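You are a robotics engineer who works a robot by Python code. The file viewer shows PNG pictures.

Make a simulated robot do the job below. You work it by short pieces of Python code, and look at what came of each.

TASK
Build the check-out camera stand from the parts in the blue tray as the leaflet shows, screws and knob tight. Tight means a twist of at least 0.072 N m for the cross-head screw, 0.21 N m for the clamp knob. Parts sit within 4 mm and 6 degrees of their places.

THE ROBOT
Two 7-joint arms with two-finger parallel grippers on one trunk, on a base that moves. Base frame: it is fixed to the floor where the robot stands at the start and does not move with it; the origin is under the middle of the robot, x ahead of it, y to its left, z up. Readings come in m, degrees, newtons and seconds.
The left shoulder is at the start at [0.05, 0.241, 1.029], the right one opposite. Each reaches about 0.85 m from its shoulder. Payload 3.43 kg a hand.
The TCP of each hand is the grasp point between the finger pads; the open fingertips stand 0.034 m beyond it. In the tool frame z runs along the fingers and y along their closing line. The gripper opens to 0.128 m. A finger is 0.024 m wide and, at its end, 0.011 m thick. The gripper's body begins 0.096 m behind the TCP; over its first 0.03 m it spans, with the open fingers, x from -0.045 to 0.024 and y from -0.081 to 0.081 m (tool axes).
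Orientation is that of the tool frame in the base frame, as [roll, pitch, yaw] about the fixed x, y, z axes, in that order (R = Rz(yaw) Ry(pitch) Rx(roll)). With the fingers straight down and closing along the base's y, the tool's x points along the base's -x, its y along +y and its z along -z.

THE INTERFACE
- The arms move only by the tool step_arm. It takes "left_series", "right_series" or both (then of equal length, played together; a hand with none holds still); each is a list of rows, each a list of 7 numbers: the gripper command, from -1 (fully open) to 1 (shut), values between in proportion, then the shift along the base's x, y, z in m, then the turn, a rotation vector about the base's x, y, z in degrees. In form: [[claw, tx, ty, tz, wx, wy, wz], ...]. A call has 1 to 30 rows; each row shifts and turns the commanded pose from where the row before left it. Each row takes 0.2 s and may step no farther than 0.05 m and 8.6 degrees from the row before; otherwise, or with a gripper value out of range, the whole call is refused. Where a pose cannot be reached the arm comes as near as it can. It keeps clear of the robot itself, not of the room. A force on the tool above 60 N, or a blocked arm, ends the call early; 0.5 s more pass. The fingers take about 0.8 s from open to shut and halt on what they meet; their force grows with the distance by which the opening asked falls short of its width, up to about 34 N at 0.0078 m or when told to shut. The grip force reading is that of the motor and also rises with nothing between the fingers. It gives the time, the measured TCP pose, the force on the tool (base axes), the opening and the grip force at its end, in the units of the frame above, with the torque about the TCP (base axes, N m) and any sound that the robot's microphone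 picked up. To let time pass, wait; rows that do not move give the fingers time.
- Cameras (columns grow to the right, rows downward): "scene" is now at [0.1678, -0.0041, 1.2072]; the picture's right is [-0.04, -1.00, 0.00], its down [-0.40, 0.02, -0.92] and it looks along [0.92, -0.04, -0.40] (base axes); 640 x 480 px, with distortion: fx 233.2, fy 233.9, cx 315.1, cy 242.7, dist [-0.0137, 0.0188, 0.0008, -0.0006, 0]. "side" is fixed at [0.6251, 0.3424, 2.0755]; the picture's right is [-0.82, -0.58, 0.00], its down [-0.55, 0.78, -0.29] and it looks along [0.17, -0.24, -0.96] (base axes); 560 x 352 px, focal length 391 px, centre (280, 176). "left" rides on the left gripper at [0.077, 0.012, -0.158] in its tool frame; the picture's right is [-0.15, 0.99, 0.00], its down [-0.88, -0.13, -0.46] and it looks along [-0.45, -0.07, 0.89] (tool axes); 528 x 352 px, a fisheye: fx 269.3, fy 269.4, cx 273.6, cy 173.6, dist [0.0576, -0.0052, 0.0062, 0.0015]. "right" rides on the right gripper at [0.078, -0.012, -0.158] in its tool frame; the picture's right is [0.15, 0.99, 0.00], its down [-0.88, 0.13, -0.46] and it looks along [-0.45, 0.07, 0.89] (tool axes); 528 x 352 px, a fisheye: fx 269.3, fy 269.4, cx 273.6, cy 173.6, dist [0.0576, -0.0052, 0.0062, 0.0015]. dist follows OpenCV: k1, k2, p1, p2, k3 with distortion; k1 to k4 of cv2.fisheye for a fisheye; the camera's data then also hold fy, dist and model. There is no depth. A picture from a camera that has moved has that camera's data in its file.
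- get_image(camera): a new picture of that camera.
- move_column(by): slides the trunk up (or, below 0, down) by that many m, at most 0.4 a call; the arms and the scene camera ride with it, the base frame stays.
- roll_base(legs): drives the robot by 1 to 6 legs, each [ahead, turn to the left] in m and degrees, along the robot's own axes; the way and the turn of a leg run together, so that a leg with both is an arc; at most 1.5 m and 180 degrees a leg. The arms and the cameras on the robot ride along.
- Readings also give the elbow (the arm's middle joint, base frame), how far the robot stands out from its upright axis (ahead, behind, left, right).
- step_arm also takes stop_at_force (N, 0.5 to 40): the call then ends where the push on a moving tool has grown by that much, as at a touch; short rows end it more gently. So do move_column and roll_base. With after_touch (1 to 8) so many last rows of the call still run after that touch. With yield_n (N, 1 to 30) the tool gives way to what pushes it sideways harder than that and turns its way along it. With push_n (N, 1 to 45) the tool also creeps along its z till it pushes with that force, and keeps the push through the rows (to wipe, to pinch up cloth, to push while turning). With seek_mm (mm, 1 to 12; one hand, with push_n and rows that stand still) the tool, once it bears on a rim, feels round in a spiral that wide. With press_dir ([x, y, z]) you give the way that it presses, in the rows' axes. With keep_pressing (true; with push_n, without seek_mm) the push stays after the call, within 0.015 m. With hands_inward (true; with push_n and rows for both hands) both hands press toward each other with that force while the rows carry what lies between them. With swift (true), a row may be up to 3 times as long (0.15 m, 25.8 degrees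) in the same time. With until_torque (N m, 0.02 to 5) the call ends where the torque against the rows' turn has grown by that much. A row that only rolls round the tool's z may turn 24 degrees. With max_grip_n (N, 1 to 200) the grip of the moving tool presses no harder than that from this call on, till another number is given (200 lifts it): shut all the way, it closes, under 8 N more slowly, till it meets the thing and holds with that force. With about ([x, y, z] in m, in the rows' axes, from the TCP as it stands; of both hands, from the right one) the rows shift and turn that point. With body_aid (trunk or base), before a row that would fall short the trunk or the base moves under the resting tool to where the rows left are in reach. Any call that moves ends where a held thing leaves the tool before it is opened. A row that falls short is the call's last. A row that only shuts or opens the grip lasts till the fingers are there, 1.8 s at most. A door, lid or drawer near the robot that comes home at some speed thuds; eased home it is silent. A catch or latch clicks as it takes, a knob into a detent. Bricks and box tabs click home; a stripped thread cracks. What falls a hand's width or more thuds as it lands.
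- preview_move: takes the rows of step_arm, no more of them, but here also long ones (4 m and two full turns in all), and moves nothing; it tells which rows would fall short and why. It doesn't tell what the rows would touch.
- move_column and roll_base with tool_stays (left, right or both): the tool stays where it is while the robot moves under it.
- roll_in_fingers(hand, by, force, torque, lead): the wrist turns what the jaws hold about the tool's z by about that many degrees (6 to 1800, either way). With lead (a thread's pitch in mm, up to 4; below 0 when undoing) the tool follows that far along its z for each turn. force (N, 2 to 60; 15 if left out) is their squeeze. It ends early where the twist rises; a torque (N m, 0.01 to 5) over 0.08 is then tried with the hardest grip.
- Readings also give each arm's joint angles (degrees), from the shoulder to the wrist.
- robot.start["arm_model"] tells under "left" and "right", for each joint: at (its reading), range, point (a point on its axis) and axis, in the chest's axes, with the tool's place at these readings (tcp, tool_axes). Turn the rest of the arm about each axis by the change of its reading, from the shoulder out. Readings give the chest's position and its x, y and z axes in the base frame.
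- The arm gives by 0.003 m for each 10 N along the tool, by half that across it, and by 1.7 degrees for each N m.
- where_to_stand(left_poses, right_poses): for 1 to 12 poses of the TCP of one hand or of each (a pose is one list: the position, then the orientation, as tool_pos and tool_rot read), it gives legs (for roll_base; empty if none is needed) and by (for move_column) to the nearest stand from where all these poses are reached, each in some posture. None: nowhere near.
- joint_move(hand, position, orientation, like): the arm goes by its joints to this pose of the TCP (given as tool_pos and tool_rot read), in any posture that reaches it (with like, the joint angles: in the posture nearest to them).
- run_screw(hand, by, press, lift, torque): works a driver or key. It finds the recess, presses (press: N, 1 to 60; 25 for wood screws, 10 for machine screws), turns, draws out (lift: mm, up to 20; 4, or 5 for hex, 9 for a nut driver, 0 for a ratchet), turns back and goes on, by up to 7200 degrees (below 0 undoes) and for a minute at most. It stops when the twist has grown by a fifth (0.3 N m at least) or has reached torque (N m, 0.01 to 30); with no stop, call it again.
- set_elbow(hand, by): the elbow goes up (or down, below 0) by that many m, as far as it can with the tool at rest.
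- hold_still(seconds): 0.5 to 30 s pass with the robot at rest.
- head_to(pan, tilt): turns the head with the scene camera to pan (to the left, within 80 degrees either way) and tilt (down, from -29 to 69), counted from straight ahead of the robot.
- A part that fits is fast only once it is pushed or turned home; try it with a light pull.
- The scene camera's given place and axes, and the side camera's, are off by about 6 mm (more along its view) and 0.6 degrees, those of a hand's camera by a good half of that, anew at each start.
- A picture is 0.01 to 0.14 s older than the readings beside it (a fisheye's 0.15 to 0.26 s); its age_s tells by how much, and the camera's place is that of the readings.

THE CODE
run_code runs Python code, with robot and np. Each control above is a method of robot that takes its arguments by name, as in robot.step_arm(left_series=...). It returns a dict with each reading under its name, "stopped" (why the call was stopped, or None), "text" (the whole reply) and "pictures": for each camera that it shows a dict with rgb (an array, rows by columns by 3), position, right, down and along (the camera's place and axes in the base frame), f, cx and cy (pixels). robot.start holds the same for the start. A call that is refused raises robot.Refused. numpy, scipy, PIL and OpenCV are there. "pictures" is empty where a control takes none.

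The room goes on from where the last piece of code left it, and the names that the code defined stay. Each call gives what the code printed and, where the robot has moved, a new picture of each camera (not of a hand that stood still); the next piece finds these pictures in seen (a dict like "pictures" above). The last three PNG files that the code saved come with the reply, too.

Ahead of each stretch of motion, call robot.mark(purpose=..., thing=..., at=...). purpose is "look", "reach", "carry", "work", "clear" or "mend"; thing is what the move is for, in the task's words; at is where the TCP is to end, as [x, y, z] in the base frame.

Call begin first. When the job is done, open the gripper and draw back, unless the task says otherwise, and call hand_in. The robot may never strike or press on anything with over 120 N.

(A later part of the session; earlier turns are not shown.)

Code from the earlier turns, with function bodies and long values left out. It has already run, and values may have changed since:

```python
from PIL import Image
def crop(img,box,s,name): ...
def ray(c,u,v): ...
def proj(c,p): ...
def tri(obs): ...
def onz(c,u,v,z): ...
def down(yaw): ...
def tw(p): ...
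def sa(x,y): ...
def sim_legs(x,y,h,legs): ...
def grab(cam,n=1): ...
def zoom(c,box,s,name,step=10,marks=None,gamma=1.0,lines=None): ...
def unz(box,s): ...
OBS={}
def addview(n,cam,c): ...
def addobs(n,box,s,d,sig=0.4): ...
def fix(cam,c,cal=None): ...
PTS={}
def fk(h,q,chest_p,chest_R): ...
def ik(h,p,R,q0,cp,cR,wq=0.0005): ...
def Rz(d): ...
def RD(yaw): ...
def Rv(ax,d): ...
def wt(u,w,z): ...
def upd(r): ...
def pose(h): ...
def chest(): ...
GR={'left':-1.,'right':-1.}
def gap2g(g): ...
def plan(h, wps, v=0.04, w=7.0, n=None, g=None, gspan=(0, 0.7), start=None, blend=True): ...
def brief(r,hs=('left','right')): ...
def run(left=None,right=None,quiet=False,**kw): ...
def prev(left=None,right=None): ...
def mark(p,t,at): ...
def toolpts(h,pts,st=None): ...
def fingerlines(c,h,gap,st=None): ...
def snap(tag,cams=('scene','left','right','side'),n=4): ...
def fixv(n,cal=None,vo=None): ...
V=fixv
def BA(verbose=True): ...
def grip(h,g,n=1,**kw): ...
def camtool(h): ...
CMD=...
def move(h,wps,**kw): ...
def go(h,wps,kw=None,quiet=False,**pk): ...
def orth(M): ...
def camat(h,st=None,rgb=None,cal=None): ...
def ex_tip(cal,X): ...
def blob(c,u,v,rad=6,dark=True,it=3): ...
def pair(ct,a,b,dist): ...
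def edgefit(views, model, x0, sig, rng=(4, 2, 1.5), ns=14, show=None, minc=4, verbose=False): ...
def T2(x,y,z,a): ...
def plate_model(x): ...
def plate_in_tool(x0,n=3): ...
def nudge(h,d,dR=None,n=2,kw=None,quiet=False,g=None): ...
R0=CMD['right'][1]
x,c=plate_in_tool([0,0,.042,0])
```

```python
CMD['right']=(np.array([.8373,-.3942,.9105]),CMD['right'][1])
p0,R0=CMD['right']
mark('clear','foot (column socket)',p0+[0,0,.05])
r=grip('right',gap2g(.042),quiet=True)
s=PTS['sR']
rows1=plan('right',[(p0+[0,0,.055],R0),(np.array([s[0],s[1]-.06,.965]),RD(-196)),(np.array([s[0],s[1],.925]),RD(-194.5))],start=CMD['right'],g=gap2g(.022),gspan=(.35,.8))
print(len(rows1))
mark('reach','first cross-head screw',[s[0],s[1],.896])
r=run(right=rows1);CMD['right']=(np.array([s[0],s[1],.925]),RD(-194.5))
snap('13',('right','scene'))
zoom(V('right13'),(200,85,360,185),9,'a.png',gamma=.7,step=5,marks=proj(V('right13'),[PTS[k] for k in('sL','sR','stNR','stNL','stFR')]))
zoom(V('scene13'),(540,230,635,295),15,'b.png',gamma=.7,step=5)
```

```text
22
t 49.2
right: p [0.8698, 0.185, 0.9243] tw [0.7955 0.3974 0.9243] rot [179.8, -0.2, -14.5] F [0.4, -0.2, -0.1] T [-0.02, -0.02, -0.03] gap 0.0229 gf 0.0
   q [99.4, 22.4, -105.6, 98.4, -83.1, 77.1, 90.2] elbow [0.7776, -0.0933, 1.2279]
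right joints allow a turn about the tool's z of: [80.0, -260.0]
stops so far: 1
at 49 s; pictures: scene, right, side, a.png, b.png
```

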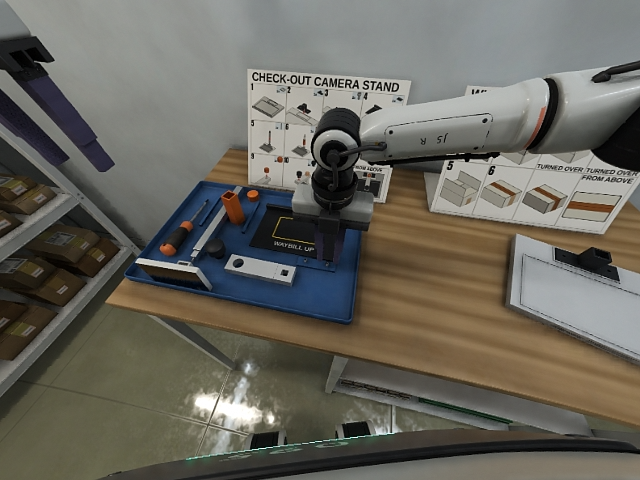

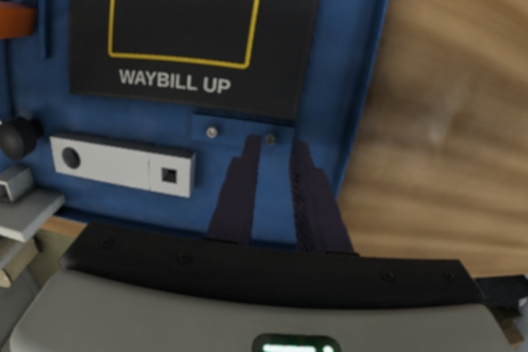

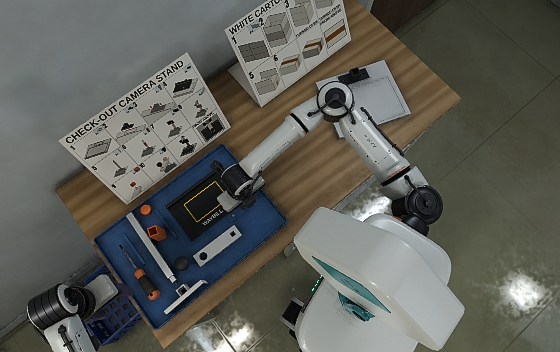

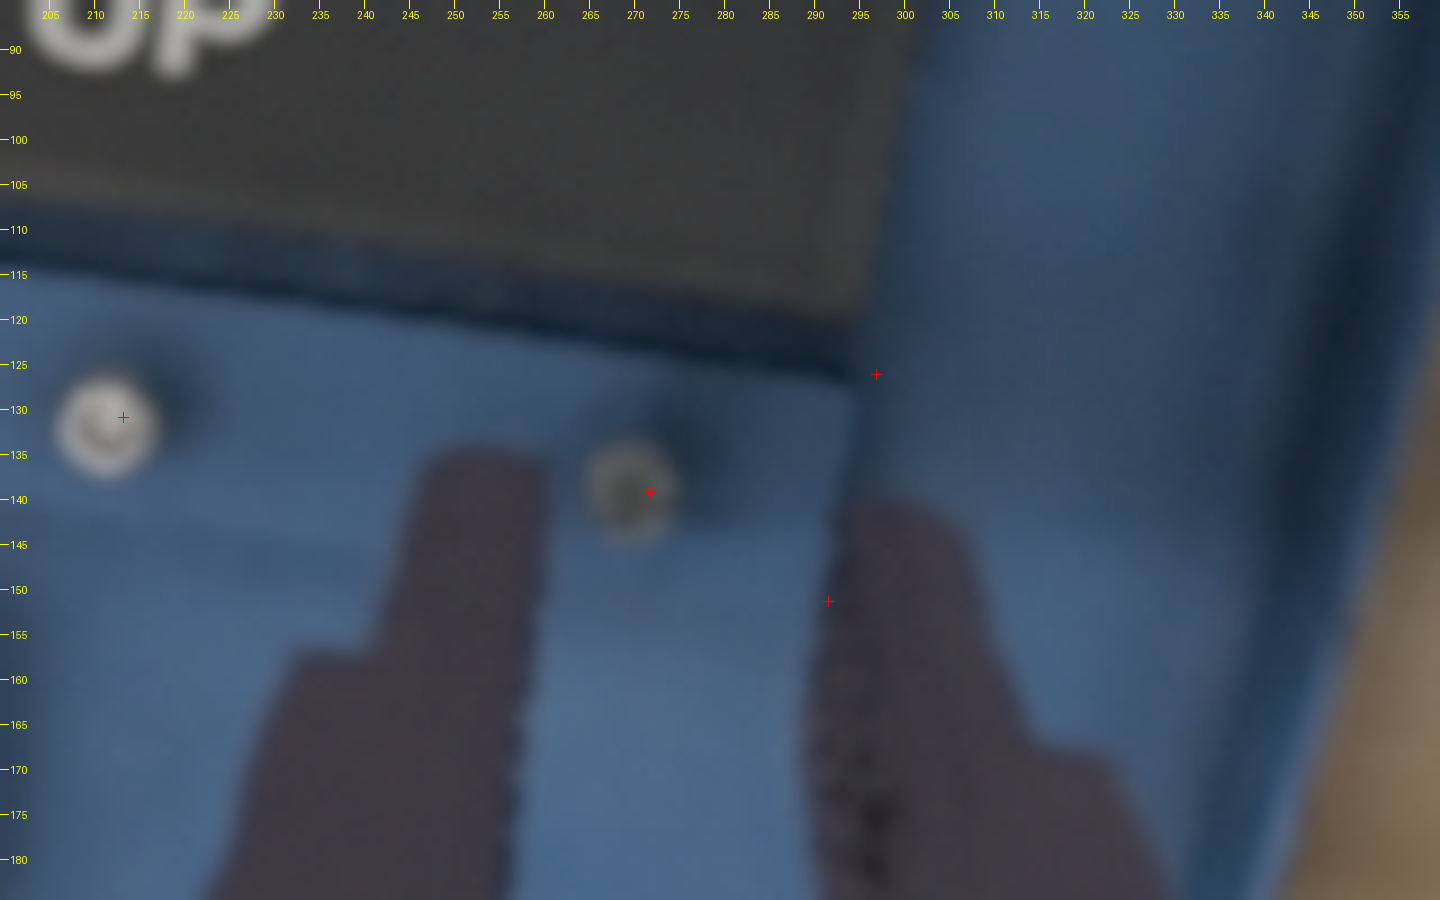

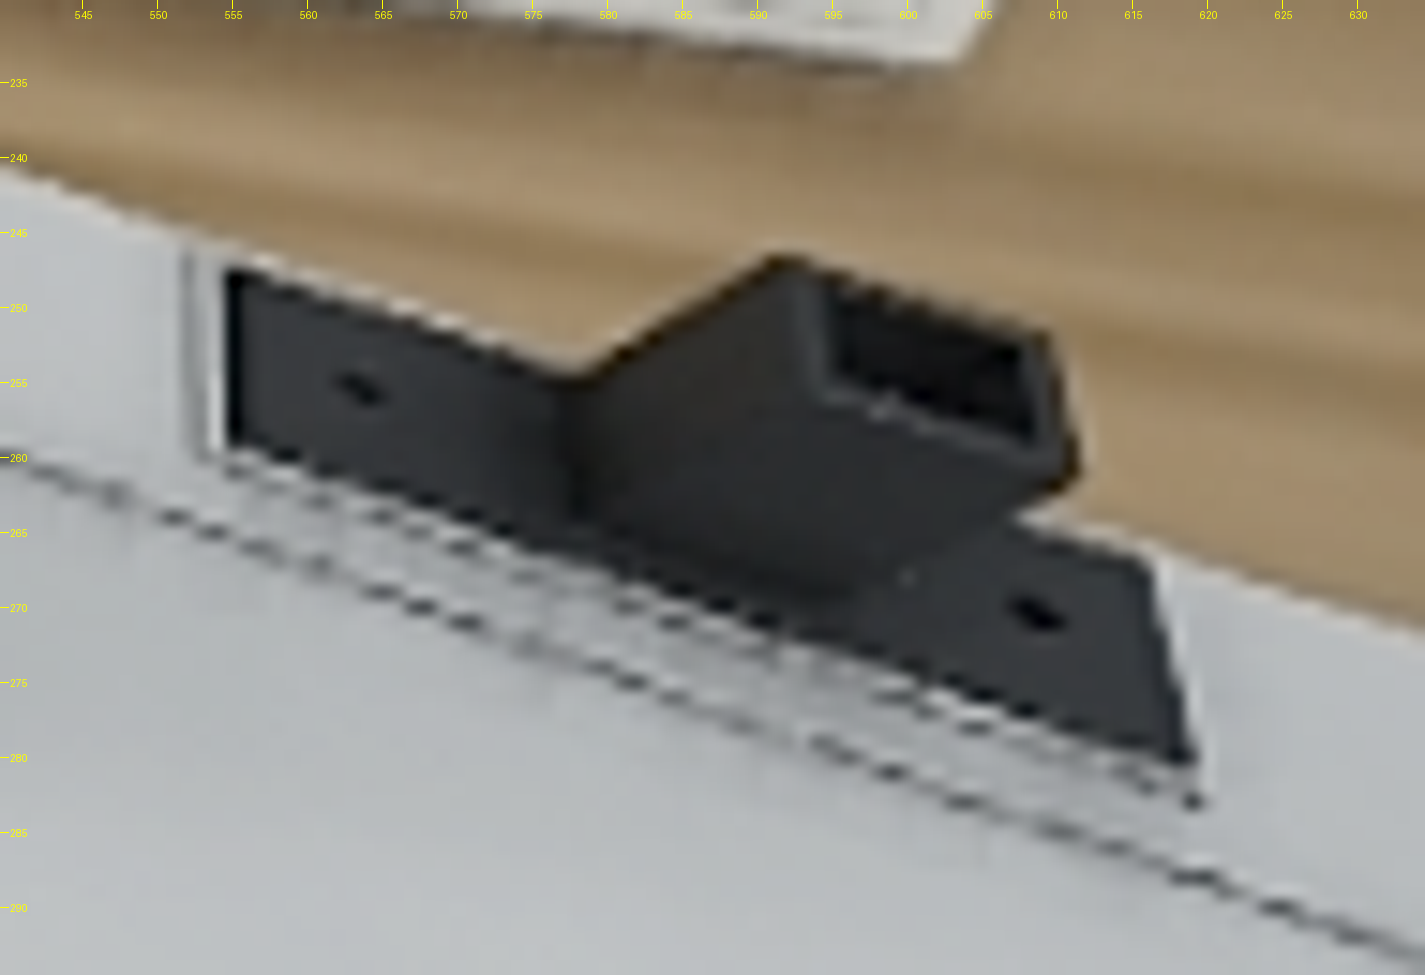

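```python
OBS[('right13','sL')]=(211.3,132.2,.25);OBS[('right13','sR')]=(269.5,139.3,.25)
ct=camat('right')
a,b=pair(ct,(211.3,132.2),(269.5,139.3),.05);print(a,b,onz(ct,269.5,139.3,.0562))
e=onz(ct,269.5,139.3,.0562)
R0=CMD['right'][1]
r=nudge('right',R0@np.array([e[0],e[1],.0235]),n=5,g=gap2g(.018))
c=grab('right',4);zoom(c,(200,105,340,190),10,'a.png',gamma=.6,step=5,marks=proj(ct,[[0,0,.0327]]))
```

```text
[-0.0005 -0.0542  0.059 ] [-0.0002 -0.0042  0.059 ] [ 0.0008 -0.0043  0.0562]
t 50.5
right: p [0.8716, 0.1889, 0.9018] tw [0.7963 0.4016 0.9018] rot [179.9, -0.2, -14.6] F [0.9, -0.2, 0.2] T [0.02, 0.01, 0.0] gap 0.0182 gf 0.1
   q [97.0, 21.1, -106.8, 96.9, -85.2, 75.2, 90.5] elbow [0.7792, -0.0868, 1.2112]
right joints allow a turn about the tool's z of: [80.0, -260.0]
stops so far: 1
at 51 s; pictures: scene, right, side, a.png
```

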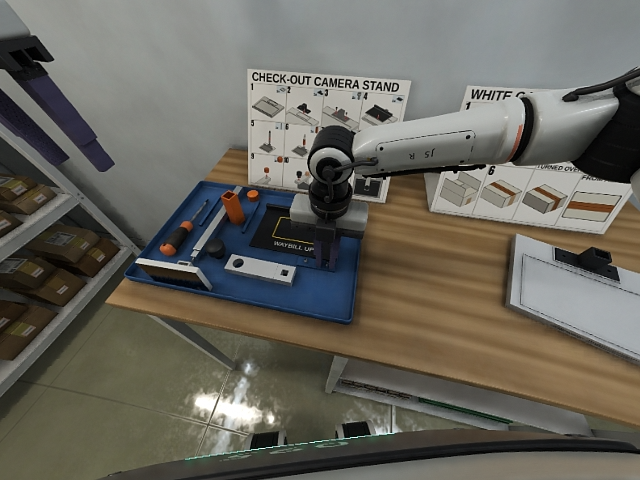

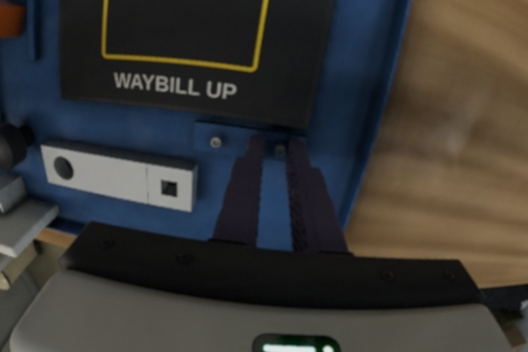

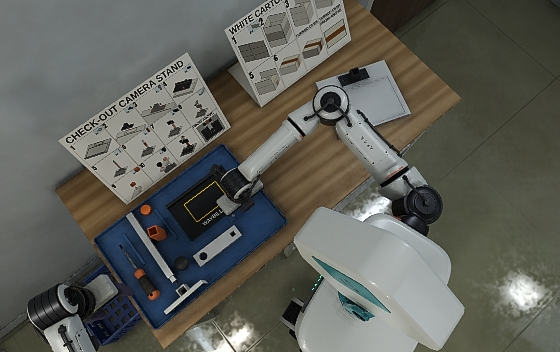

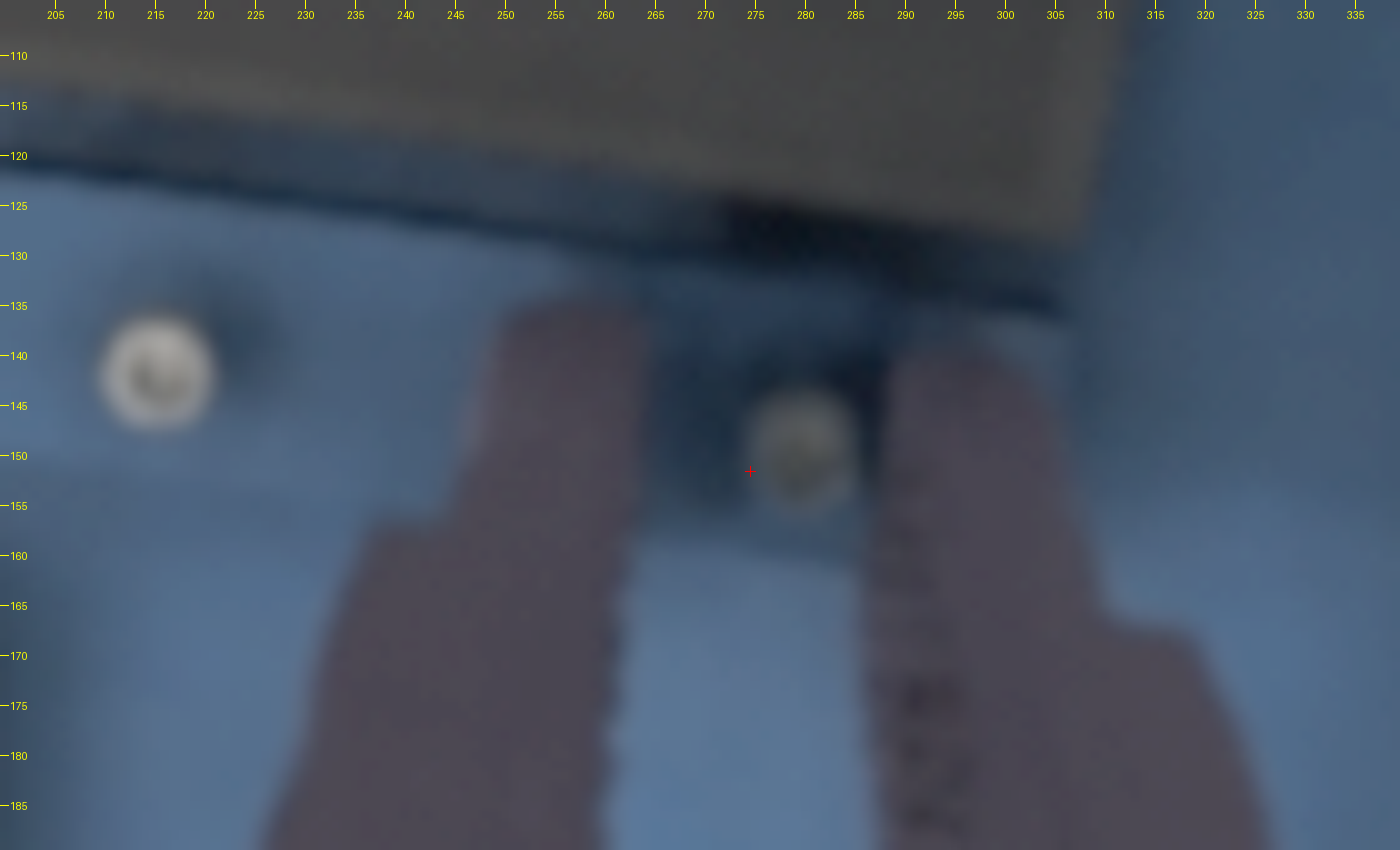

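```python
print(c['age_s'],blob(c,215.2,141.8,8,dark=False))
r=upd(robot.hold_still(seconds=0.5));brief(r,['right'])
c=grab('right',4);print(c['age_s'])
a=blob(c,215.2,141.8,8,dark=False);print(a)
for z in(.033,.035): print(onz(ct,*a,z),onz(ct,279.7,149.8,z))
print(pair(ct,a,(279.7,149.8),.05))
del OBS[('right13','sL')],OBS[('right13','sR')]
```

```text
0.173 [215.2762 141.1877]
t 51.0
right: p [0.8717, 0.1889, 0.902] tw [0.7964 0.4017 0.902 ] rot [179.9, -0.2, -14.6] F [-0.8, -0.5, -0.9] T [-0.02, -0.03, 0.02] gap 0.0182 gf 0.0
   q [97.0, 21.1, -106.8, 97.0, -85.2, 75.2, 90.5] elbow [0.7792, -0.0868, 1.2112]
stops so far: 1
0.184
[215.29   142.1906]
[ 0.0013 -0.0456  0.033 ] [0.0019 0.0037 0.033 ]
[ 0.0005 -0.0459  0.035 ] [0.0011 0.0039 0.035 ]
(array([ 0.0002, -0.0461,  0.0357]), array([0.0008, 0.0039, 0.0357]))
at 51 s; pictures: scene, side
```

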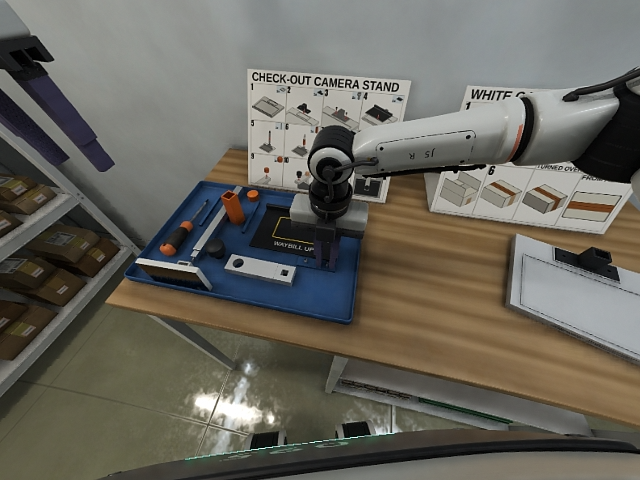

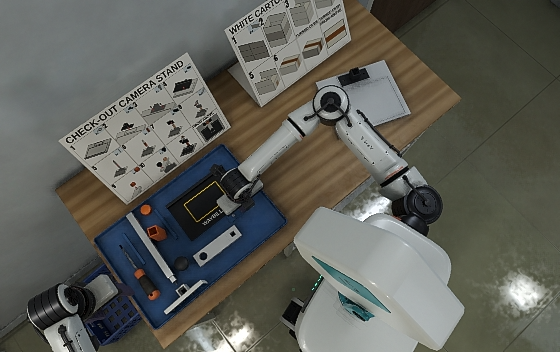

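```python
def go(h,wps,kw=None,quiet=False,settle=0,**pk):
    rows=move(h,wps,**pk);rows+=[[rows[-1][0],0,0,0,0,0,0]]*settle
    r=run(**{h:rows},quiet=quiet,**(kw or {}))
    Rl=CMD[h][1]
    for _,b in wps: Rl=Rl if b is None else b
    if 'now the measured' in r['text']: CMD[h]=pose(h)
    elif r['stopped']:
        a=np.array(wps[-1][0],float);d=a-CMD[h][0];d/=np.linalg.norm(d);CMD[h]=(a+d*((pose(h)[0]-a)@d),Rl)
    else: CMD[h]=(np.array(wps[-1][0],float),Rl)
    return r
def nudge(h,d,dR=None,n=2,kw=None,quiet=False,g=None,settle=0):
    p0,R0=CMD[h];return go(h,[(p0+np.array(d),R0 if dR is None else dR@R0)],n=n,kw=kw,quiet=quiet,g=g,settle=settle)
R0=CMD['right'][1];g=GR['right']
d=R0@np.array([.0005,.0039,.003])
rows=[[g,*(d/2),0,0,0]]*2+[[g,0,0,-.0015,0,0,0]]*7+[[g,0,0,.0012,0,0,0],[g,0,0,0,0,0,0],[g,0,0,0,0,0,0]]
r=run(right=[[float(x) for x in q] for q in rows],stop_at_force=3,after_touch=3)
p0=CMD['right'][0]+d;p0[2]=r['right_tool_pos'][2];CMD['right']=(p0,R0)
c=grab('right',4);zoom(c,(200,105,340,190),10,'a.png',gamma=.6,step=5,marks=proj(ct,[[0,0,.027]]))
```

```text
t 53.8
right: p [0.8698, 0.1855, 0.8948] tw [0.7954 0.3979 0.8948] rot [179.9, -0.2, -14.6] F [-0.3, 1.1, 0.4] T [-0.01, 0.02, -0.01] gap 0.0182 gf 0.1
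   q [96.3, 21.7, -107.3, 97.4, -86.1, 74.5, 90.5] elbow [0.7802, -0.0902, 1.2103]
right joints allow a turn about the tool's z of: [80.0, -260.0]
a touch in row 8; it went on from row 10
stops so far: 1
at 54 s; pictures: scene, right, side, a.png
```

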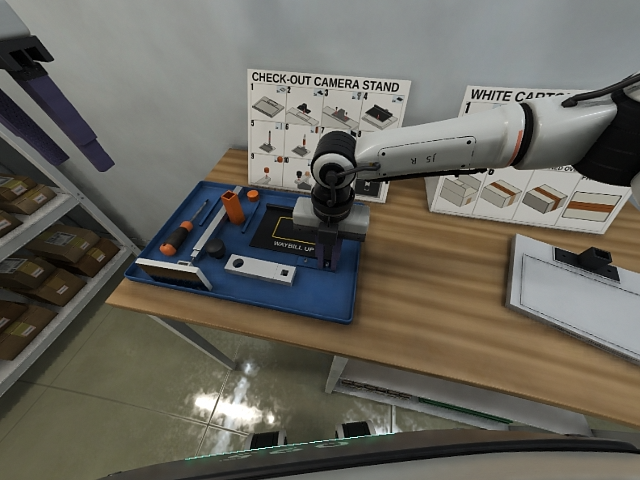

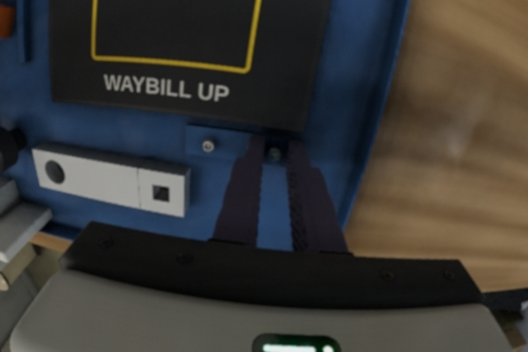

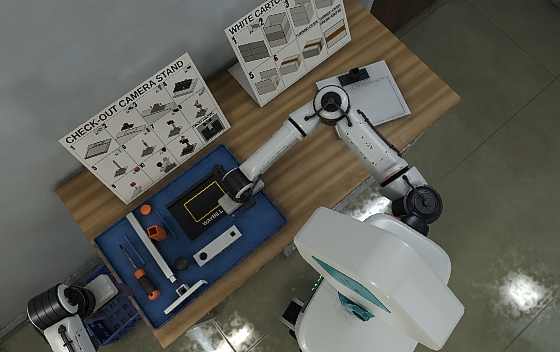

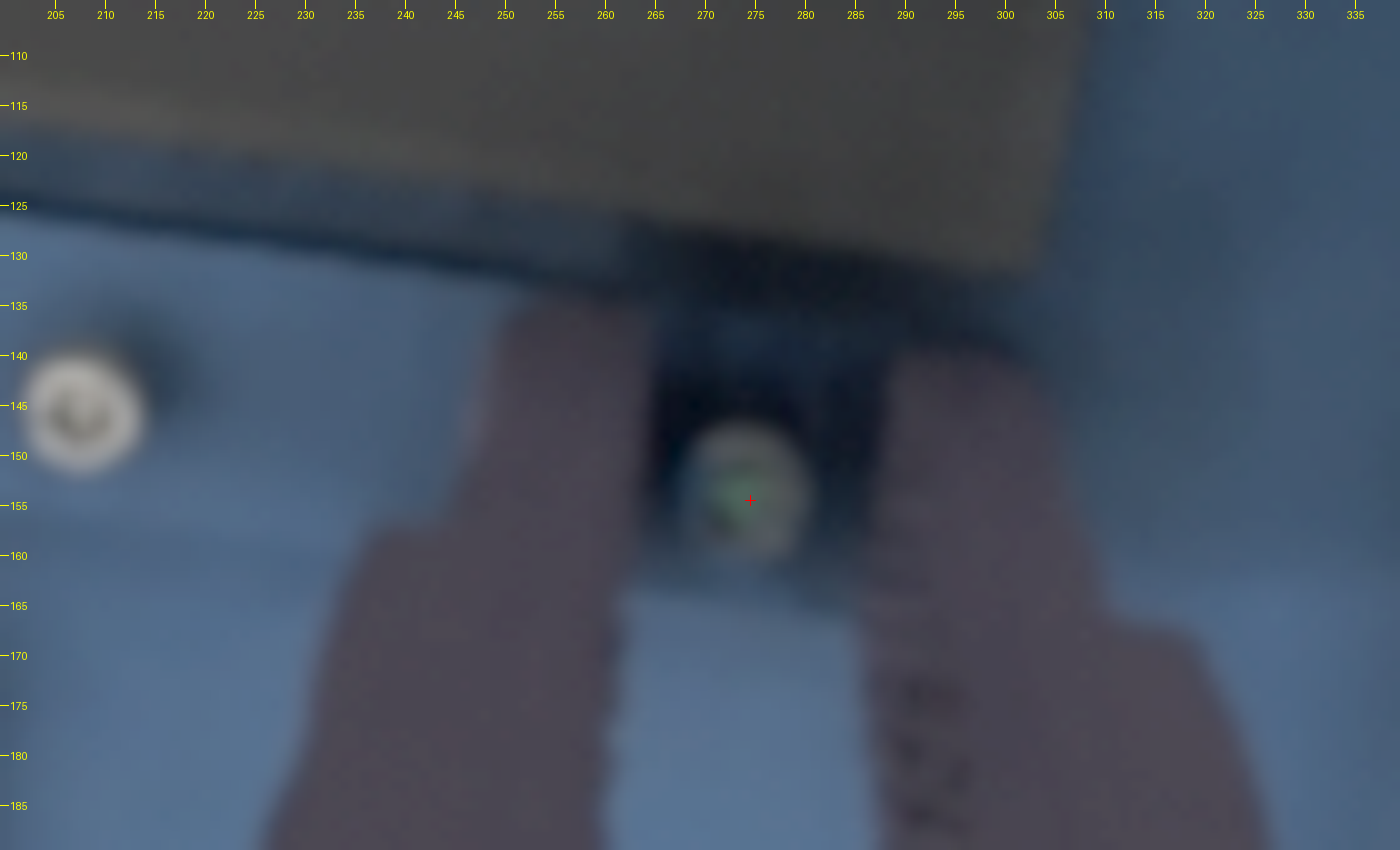

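```python
r=grip('right',1.0,max_grip_n=20,quiet=True);print(r['right_finger_gap'],r['right_grasp_force'],r['right_wrist_force'])
mark('carry','first cross-head screw to the foot',[.816,-.426,.908])
r=nudge('right',[0,0,.03],n=5,settle=1)
c=grab('right',6);zoom(c,(240,120,320,180),16,'a.png',gamma=.5,step=5,marks=proj(ct,[[0,0,.027]]))
c=grab('scene',6);zoom(c,(305,220,355,275),18,'b.png',gamma=.5,step=5)
```

```text
0.0079 24.9 [-0.3, 0.7, -0.3]
t 56.5
right: p [0.8692, 0.1845, 0.9258] tw [0.7951 0.3968 0.9258] rot [179.9, -0.2, -14.6] F [0.0, 0.1, 0.5] T [0.0, 0.03, 0.0] gap 0.0079 gf 24.5
   q [99.1, 22.6, -105.2, 98.6, -83.5, 77.3, 90.3] elbow [0.7774, -0.0949, 1.2244]
right joints allow a turn about the tool's z of: [80.0, -260.0]
stops so far: 1
at 57 s; pictures: scene, right, side, a.png, b.png
```

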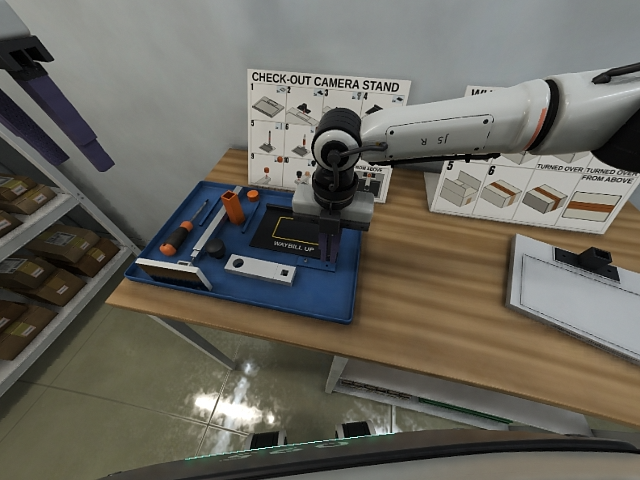

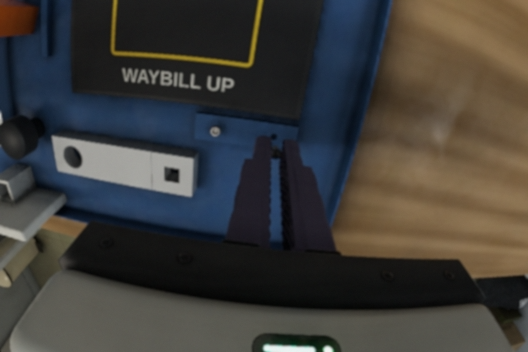

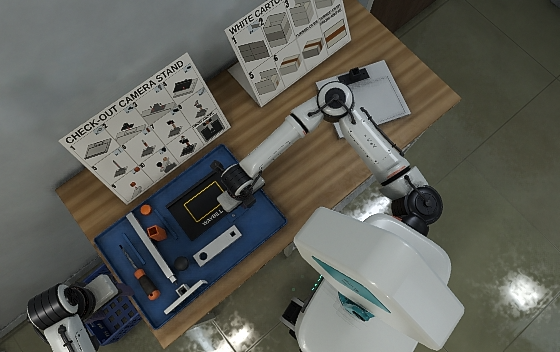

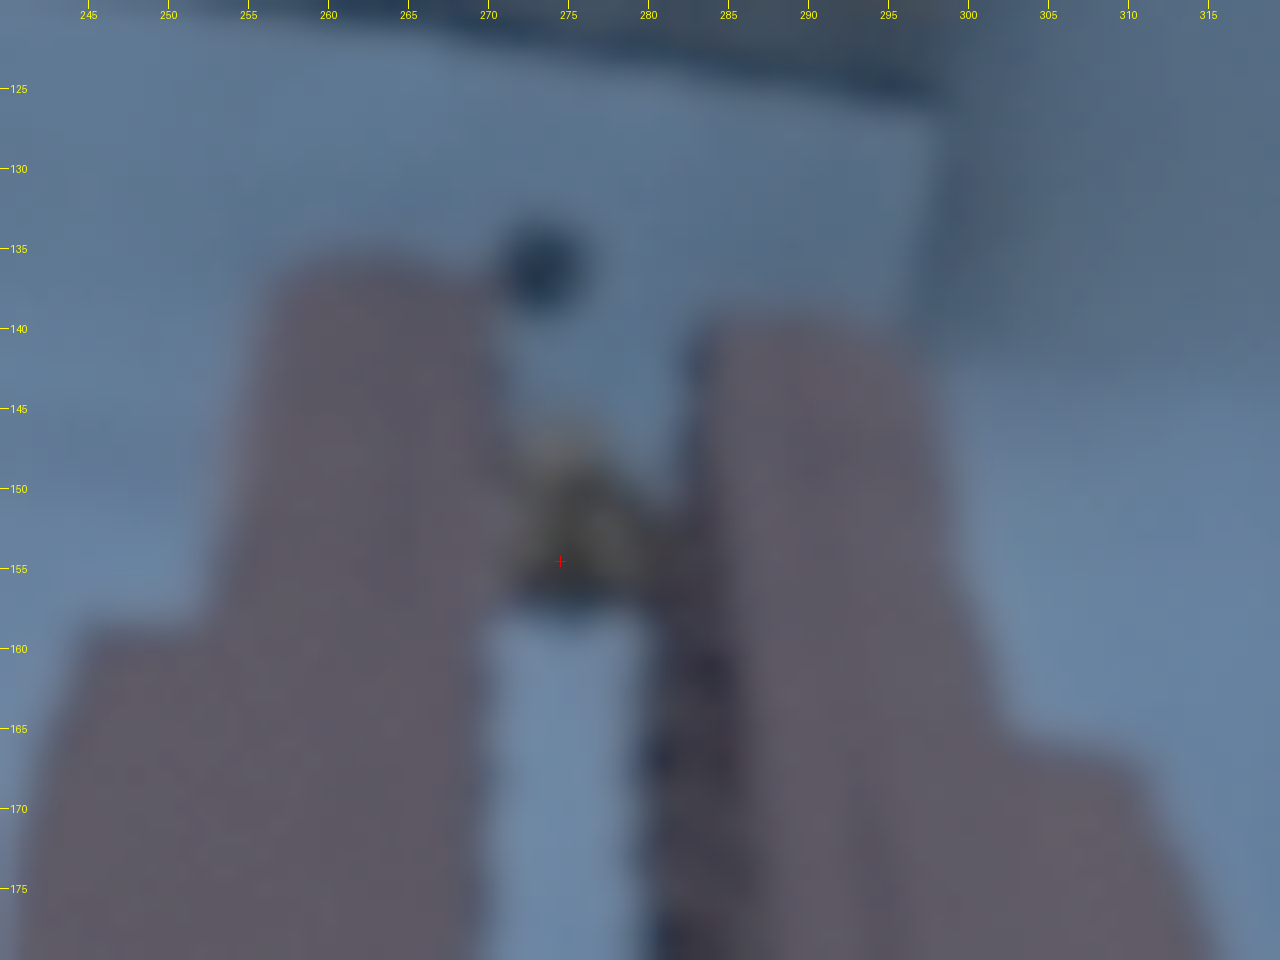

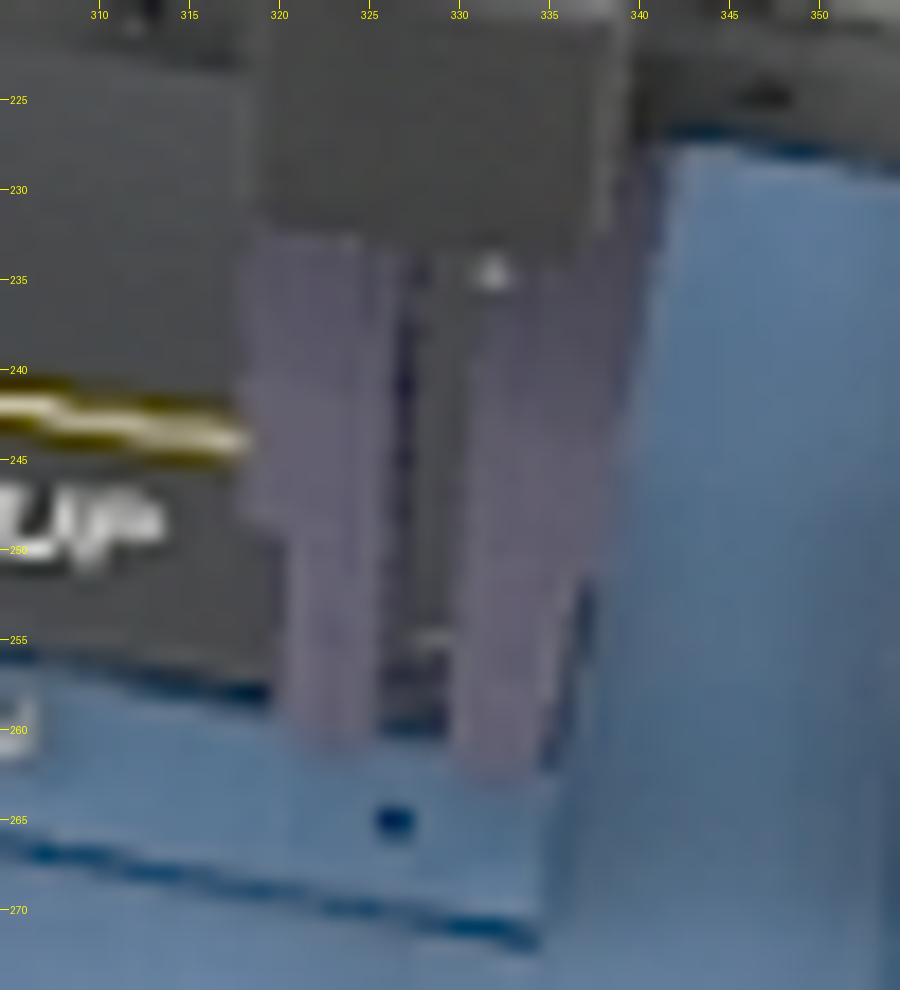

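```python
hL=PTS['hL'].copy();RP=RD(-34.5-180)
mark('carry','first cross-head screw to the foot',[hL[0],hL[1],.908])
p0,R0=CMD['right']
tgt=np.array([hL[0],hL[1],.935])+RP@np.array([0,-.035,0])
r=go('right',[(p0+[0,-.08,.02],RD(-197)),(tgt,RP)],settle=2,v=.035)
snap('14',('right','scene'),n=8)
zoom(V('right14'),(240,120,320,180),16,'a.png',gamma=.7,step=5,marks=proj(ct,[[0,0,.027]]))
q=proj(V('scene14'),toolpts('right',[0,0,.034]))
zoom(V('scene14'),(q[0]-30,q[1]-25,q[0]+30,q[1]+20),20,'b.png',gamma=.7,step=5,marks=proj(V('scene14'),toolpts('right',[[0,0,.027],[0,0,.04]])))
```

```text
t 61.0
right: p [0.879, -0.336, 0.9338] tw [ 0.9352 -0.1046  0.9338] rot [-179.9, 0.4, -34.4] F [-0.5, -0.6, -0.4] T [0.01, 0.01, 0.0] gap 0.0079 gf 24.9
   q [99.6, 76.4, -105.6, 71.3, -85.6, 85.0, 30.4] elbow [0.5832, -0.2961, 1.1954]
right joints allow a turn about the tool's z of: [140.0, -200.0]
stops so far: 1
at 61 s; pictures: scene, right, side, a.png, b.png
```

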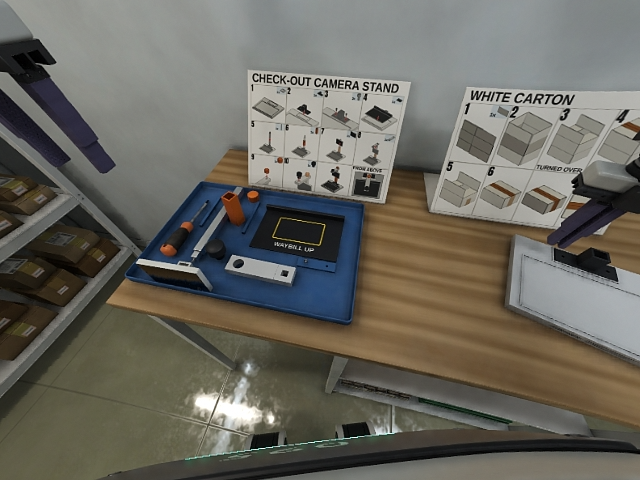

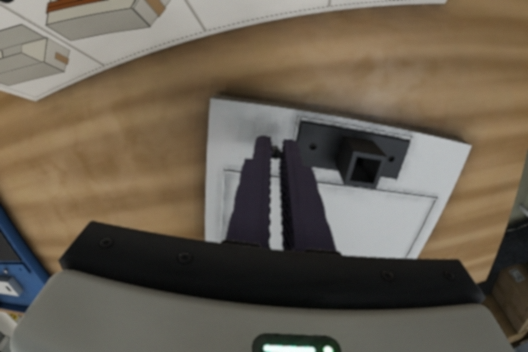

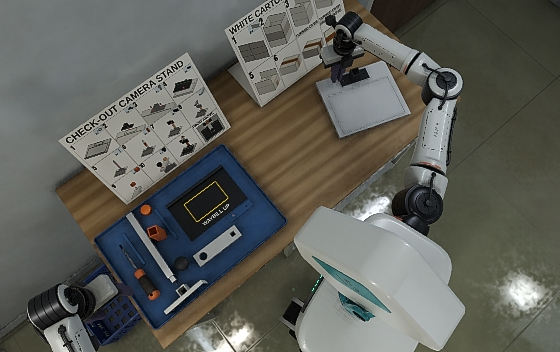

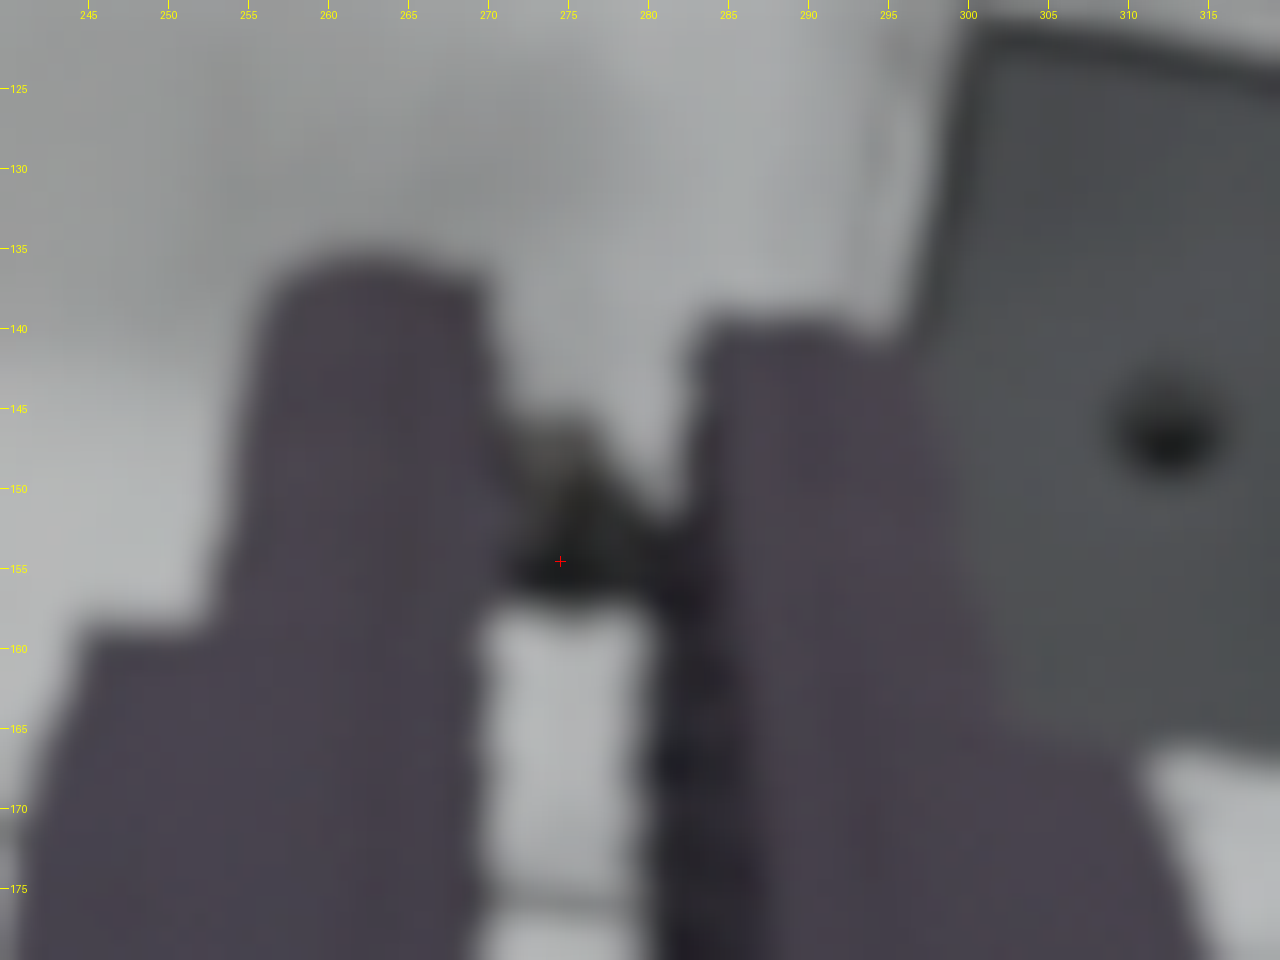

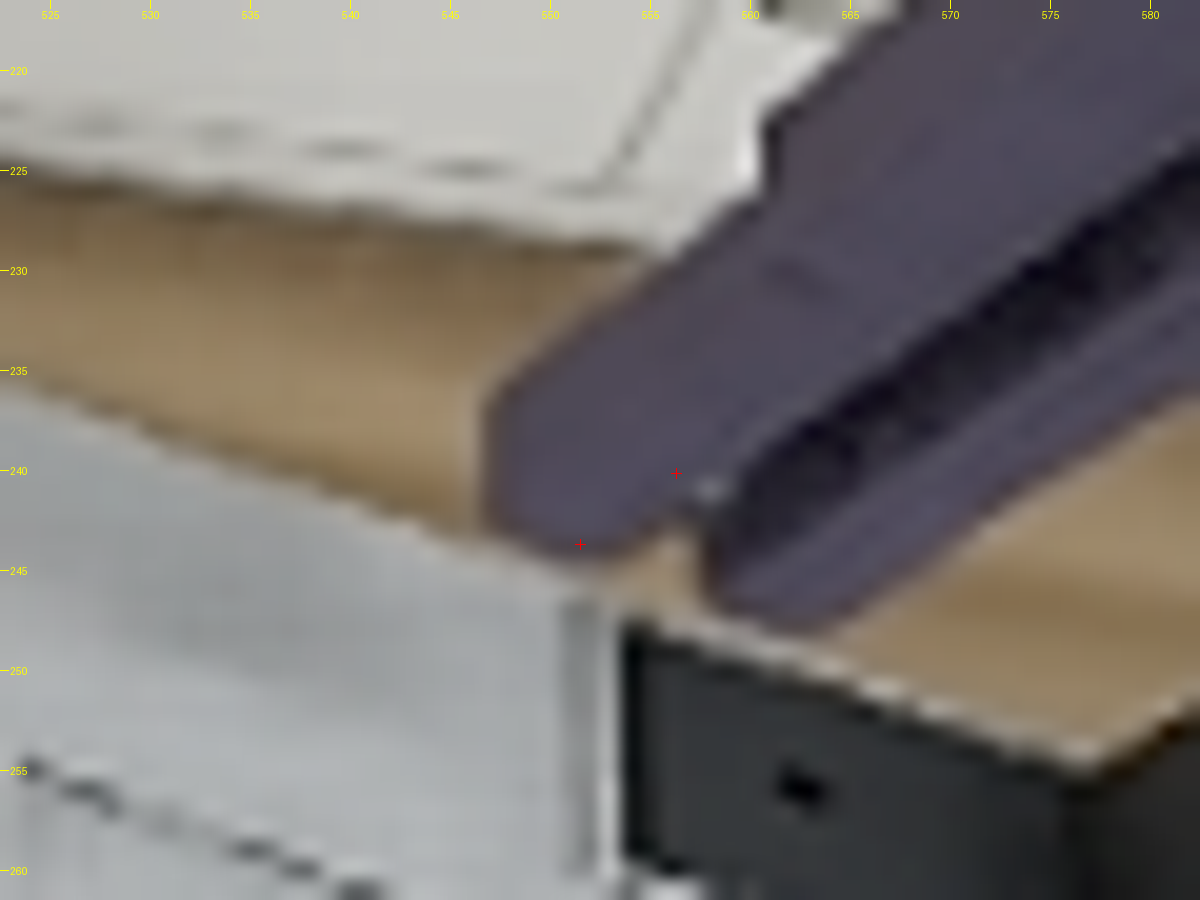

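```python
def circ(c0,ax,rad,n=24):
    ax=np.array(ax,float);ax/=np.linalg.norm(ax);a=np.cross(ax,[0,1,0.01]);a/=np.linalg.norm(a);b=np.cross(ax,a)
    t=np.linspace(0,2*np.pi,n);return np.array(c0)+rad*(np.outer(np.cos(t),a)+np.outer(np.sin(t),b))
def screwlines(top,ax,L=.010):
    ax=np.array(ax,float);top=np.array(top,float)
    return [circ(top+ax*.001,ax,.0045),circ(top+ax*.0035,ax,.0047),circ(top+ax*(.0035+L),ax,.0025)]
cR14=grab('right',24);cS14=fix('scene',grab('scene',24))
sl=screwlines([0,0,.0265],[0,0,1])
im1=zoom(cR14,(255,130,295,170),22,None,gamma=1,step=5,lines=[proj(ct,l) for l in sl])
im2=zoom(cR14,(255,130,295,170),22,None,gamma=.45,step=5)
im=Image.new('RGB',(1760,880));im.paste(im1,(0,0));im.paste(im2,(880,0));im.save('a.png')
im1=zoom(cS14,(540,228,575,255),24,None,gamma=.7,step=5,lines=[proj(cS14,toolpts('right',l)) for l in sl]+fingerlines(cS14,'right',.008))
im2=zoom(cS14,(540,228,575,255),24,None,gamma=.6,step=5)
im=Image.new('RGB',(1680,648));im.paste(im1,(0,0));im.paste(im2,(840,0));im.save('b.png')
print(cR14['rgb'][140:163,268:285].mean(2).round().astype(int))
```

```text
[[ 36  42  66  96 117 126 128 128 129 131 134 137 137 134 121  96  70]
 [ 37  41  60  88 111 122 127 128 129 131 134 136 136 129 108  78  52]
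 [ 38  39  52  78 103 118 124 127 129 131 134 137 137 126  98  64  42]
 [ 39  38  48  73  99 117 123 125 128 131 135 139 139 128  99  64  41]
 [ 39  39  47  70  94 110 116 116 120 127 135 141 141 131 104  68  43]
 [ 40  39  44  60  79  91  95  94  99 114 130 139 141 130 100  63  40]
 [ 40  38  39  46  57  66  68  66  73  93 118 134 138 124  90  52  33]
 [ 40  38  36  37  44  50  51  49  54  74 103 125 132 117  81  43  30]
 [ 40  38  35  33  39  45  46  43  44  58  85 109 118 106  73  39  30]
 [ 40  39  36  32  34  39  39  36  33  42  62  85  99  95  68  38  30]
 [ 41  40  38  34  32  33  31  26  23  28  41  61  80  85  65  37  29]
 [ 41  42  42  39  35  32  28  21  19  22  29  40  58  66  53  31  26]
 [ 41  42  43  40  36  31  25  18  18  21  24  26  35  41  33  24  25]
 [ 41  42  41  38  33  28  21  16  18  21  22  20  20  22  20  20  25]
 [ 41  41  39  33  27  23  17  14  16  19  20  19  17  17  18  20  24]
 [ 41  42  38  30  21  16  12  11  13  16  18  19  18  17  17  19  23]
 [ 41  41  39  34  26  19  15  14  15  18  21  20  17  15  15  17  21]
 [ 40  41  47  54  54  47  39  34  35  41  44  38  25  16  13  15  20]
 [ 40  46  67  90  99  92  80  72  74  83  85  71  45  24  16  17  22]
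 [ 41  54  88 123 138 134 123 114 115 122 122 100  65  33  20  19  23]
 [ 42  57  94 133 153 156 150 144 143 145 138 112  73  37  21  19  22]
 [ 40  52  85 124 151 159 158 155 153 151 138 108  68  34  20  18  19]
 [ 38  46  78 119 147 158 157 155 154 150 133 100  60  30  20  18  18]]
at 61 s; pictures: a.png, b.png
```

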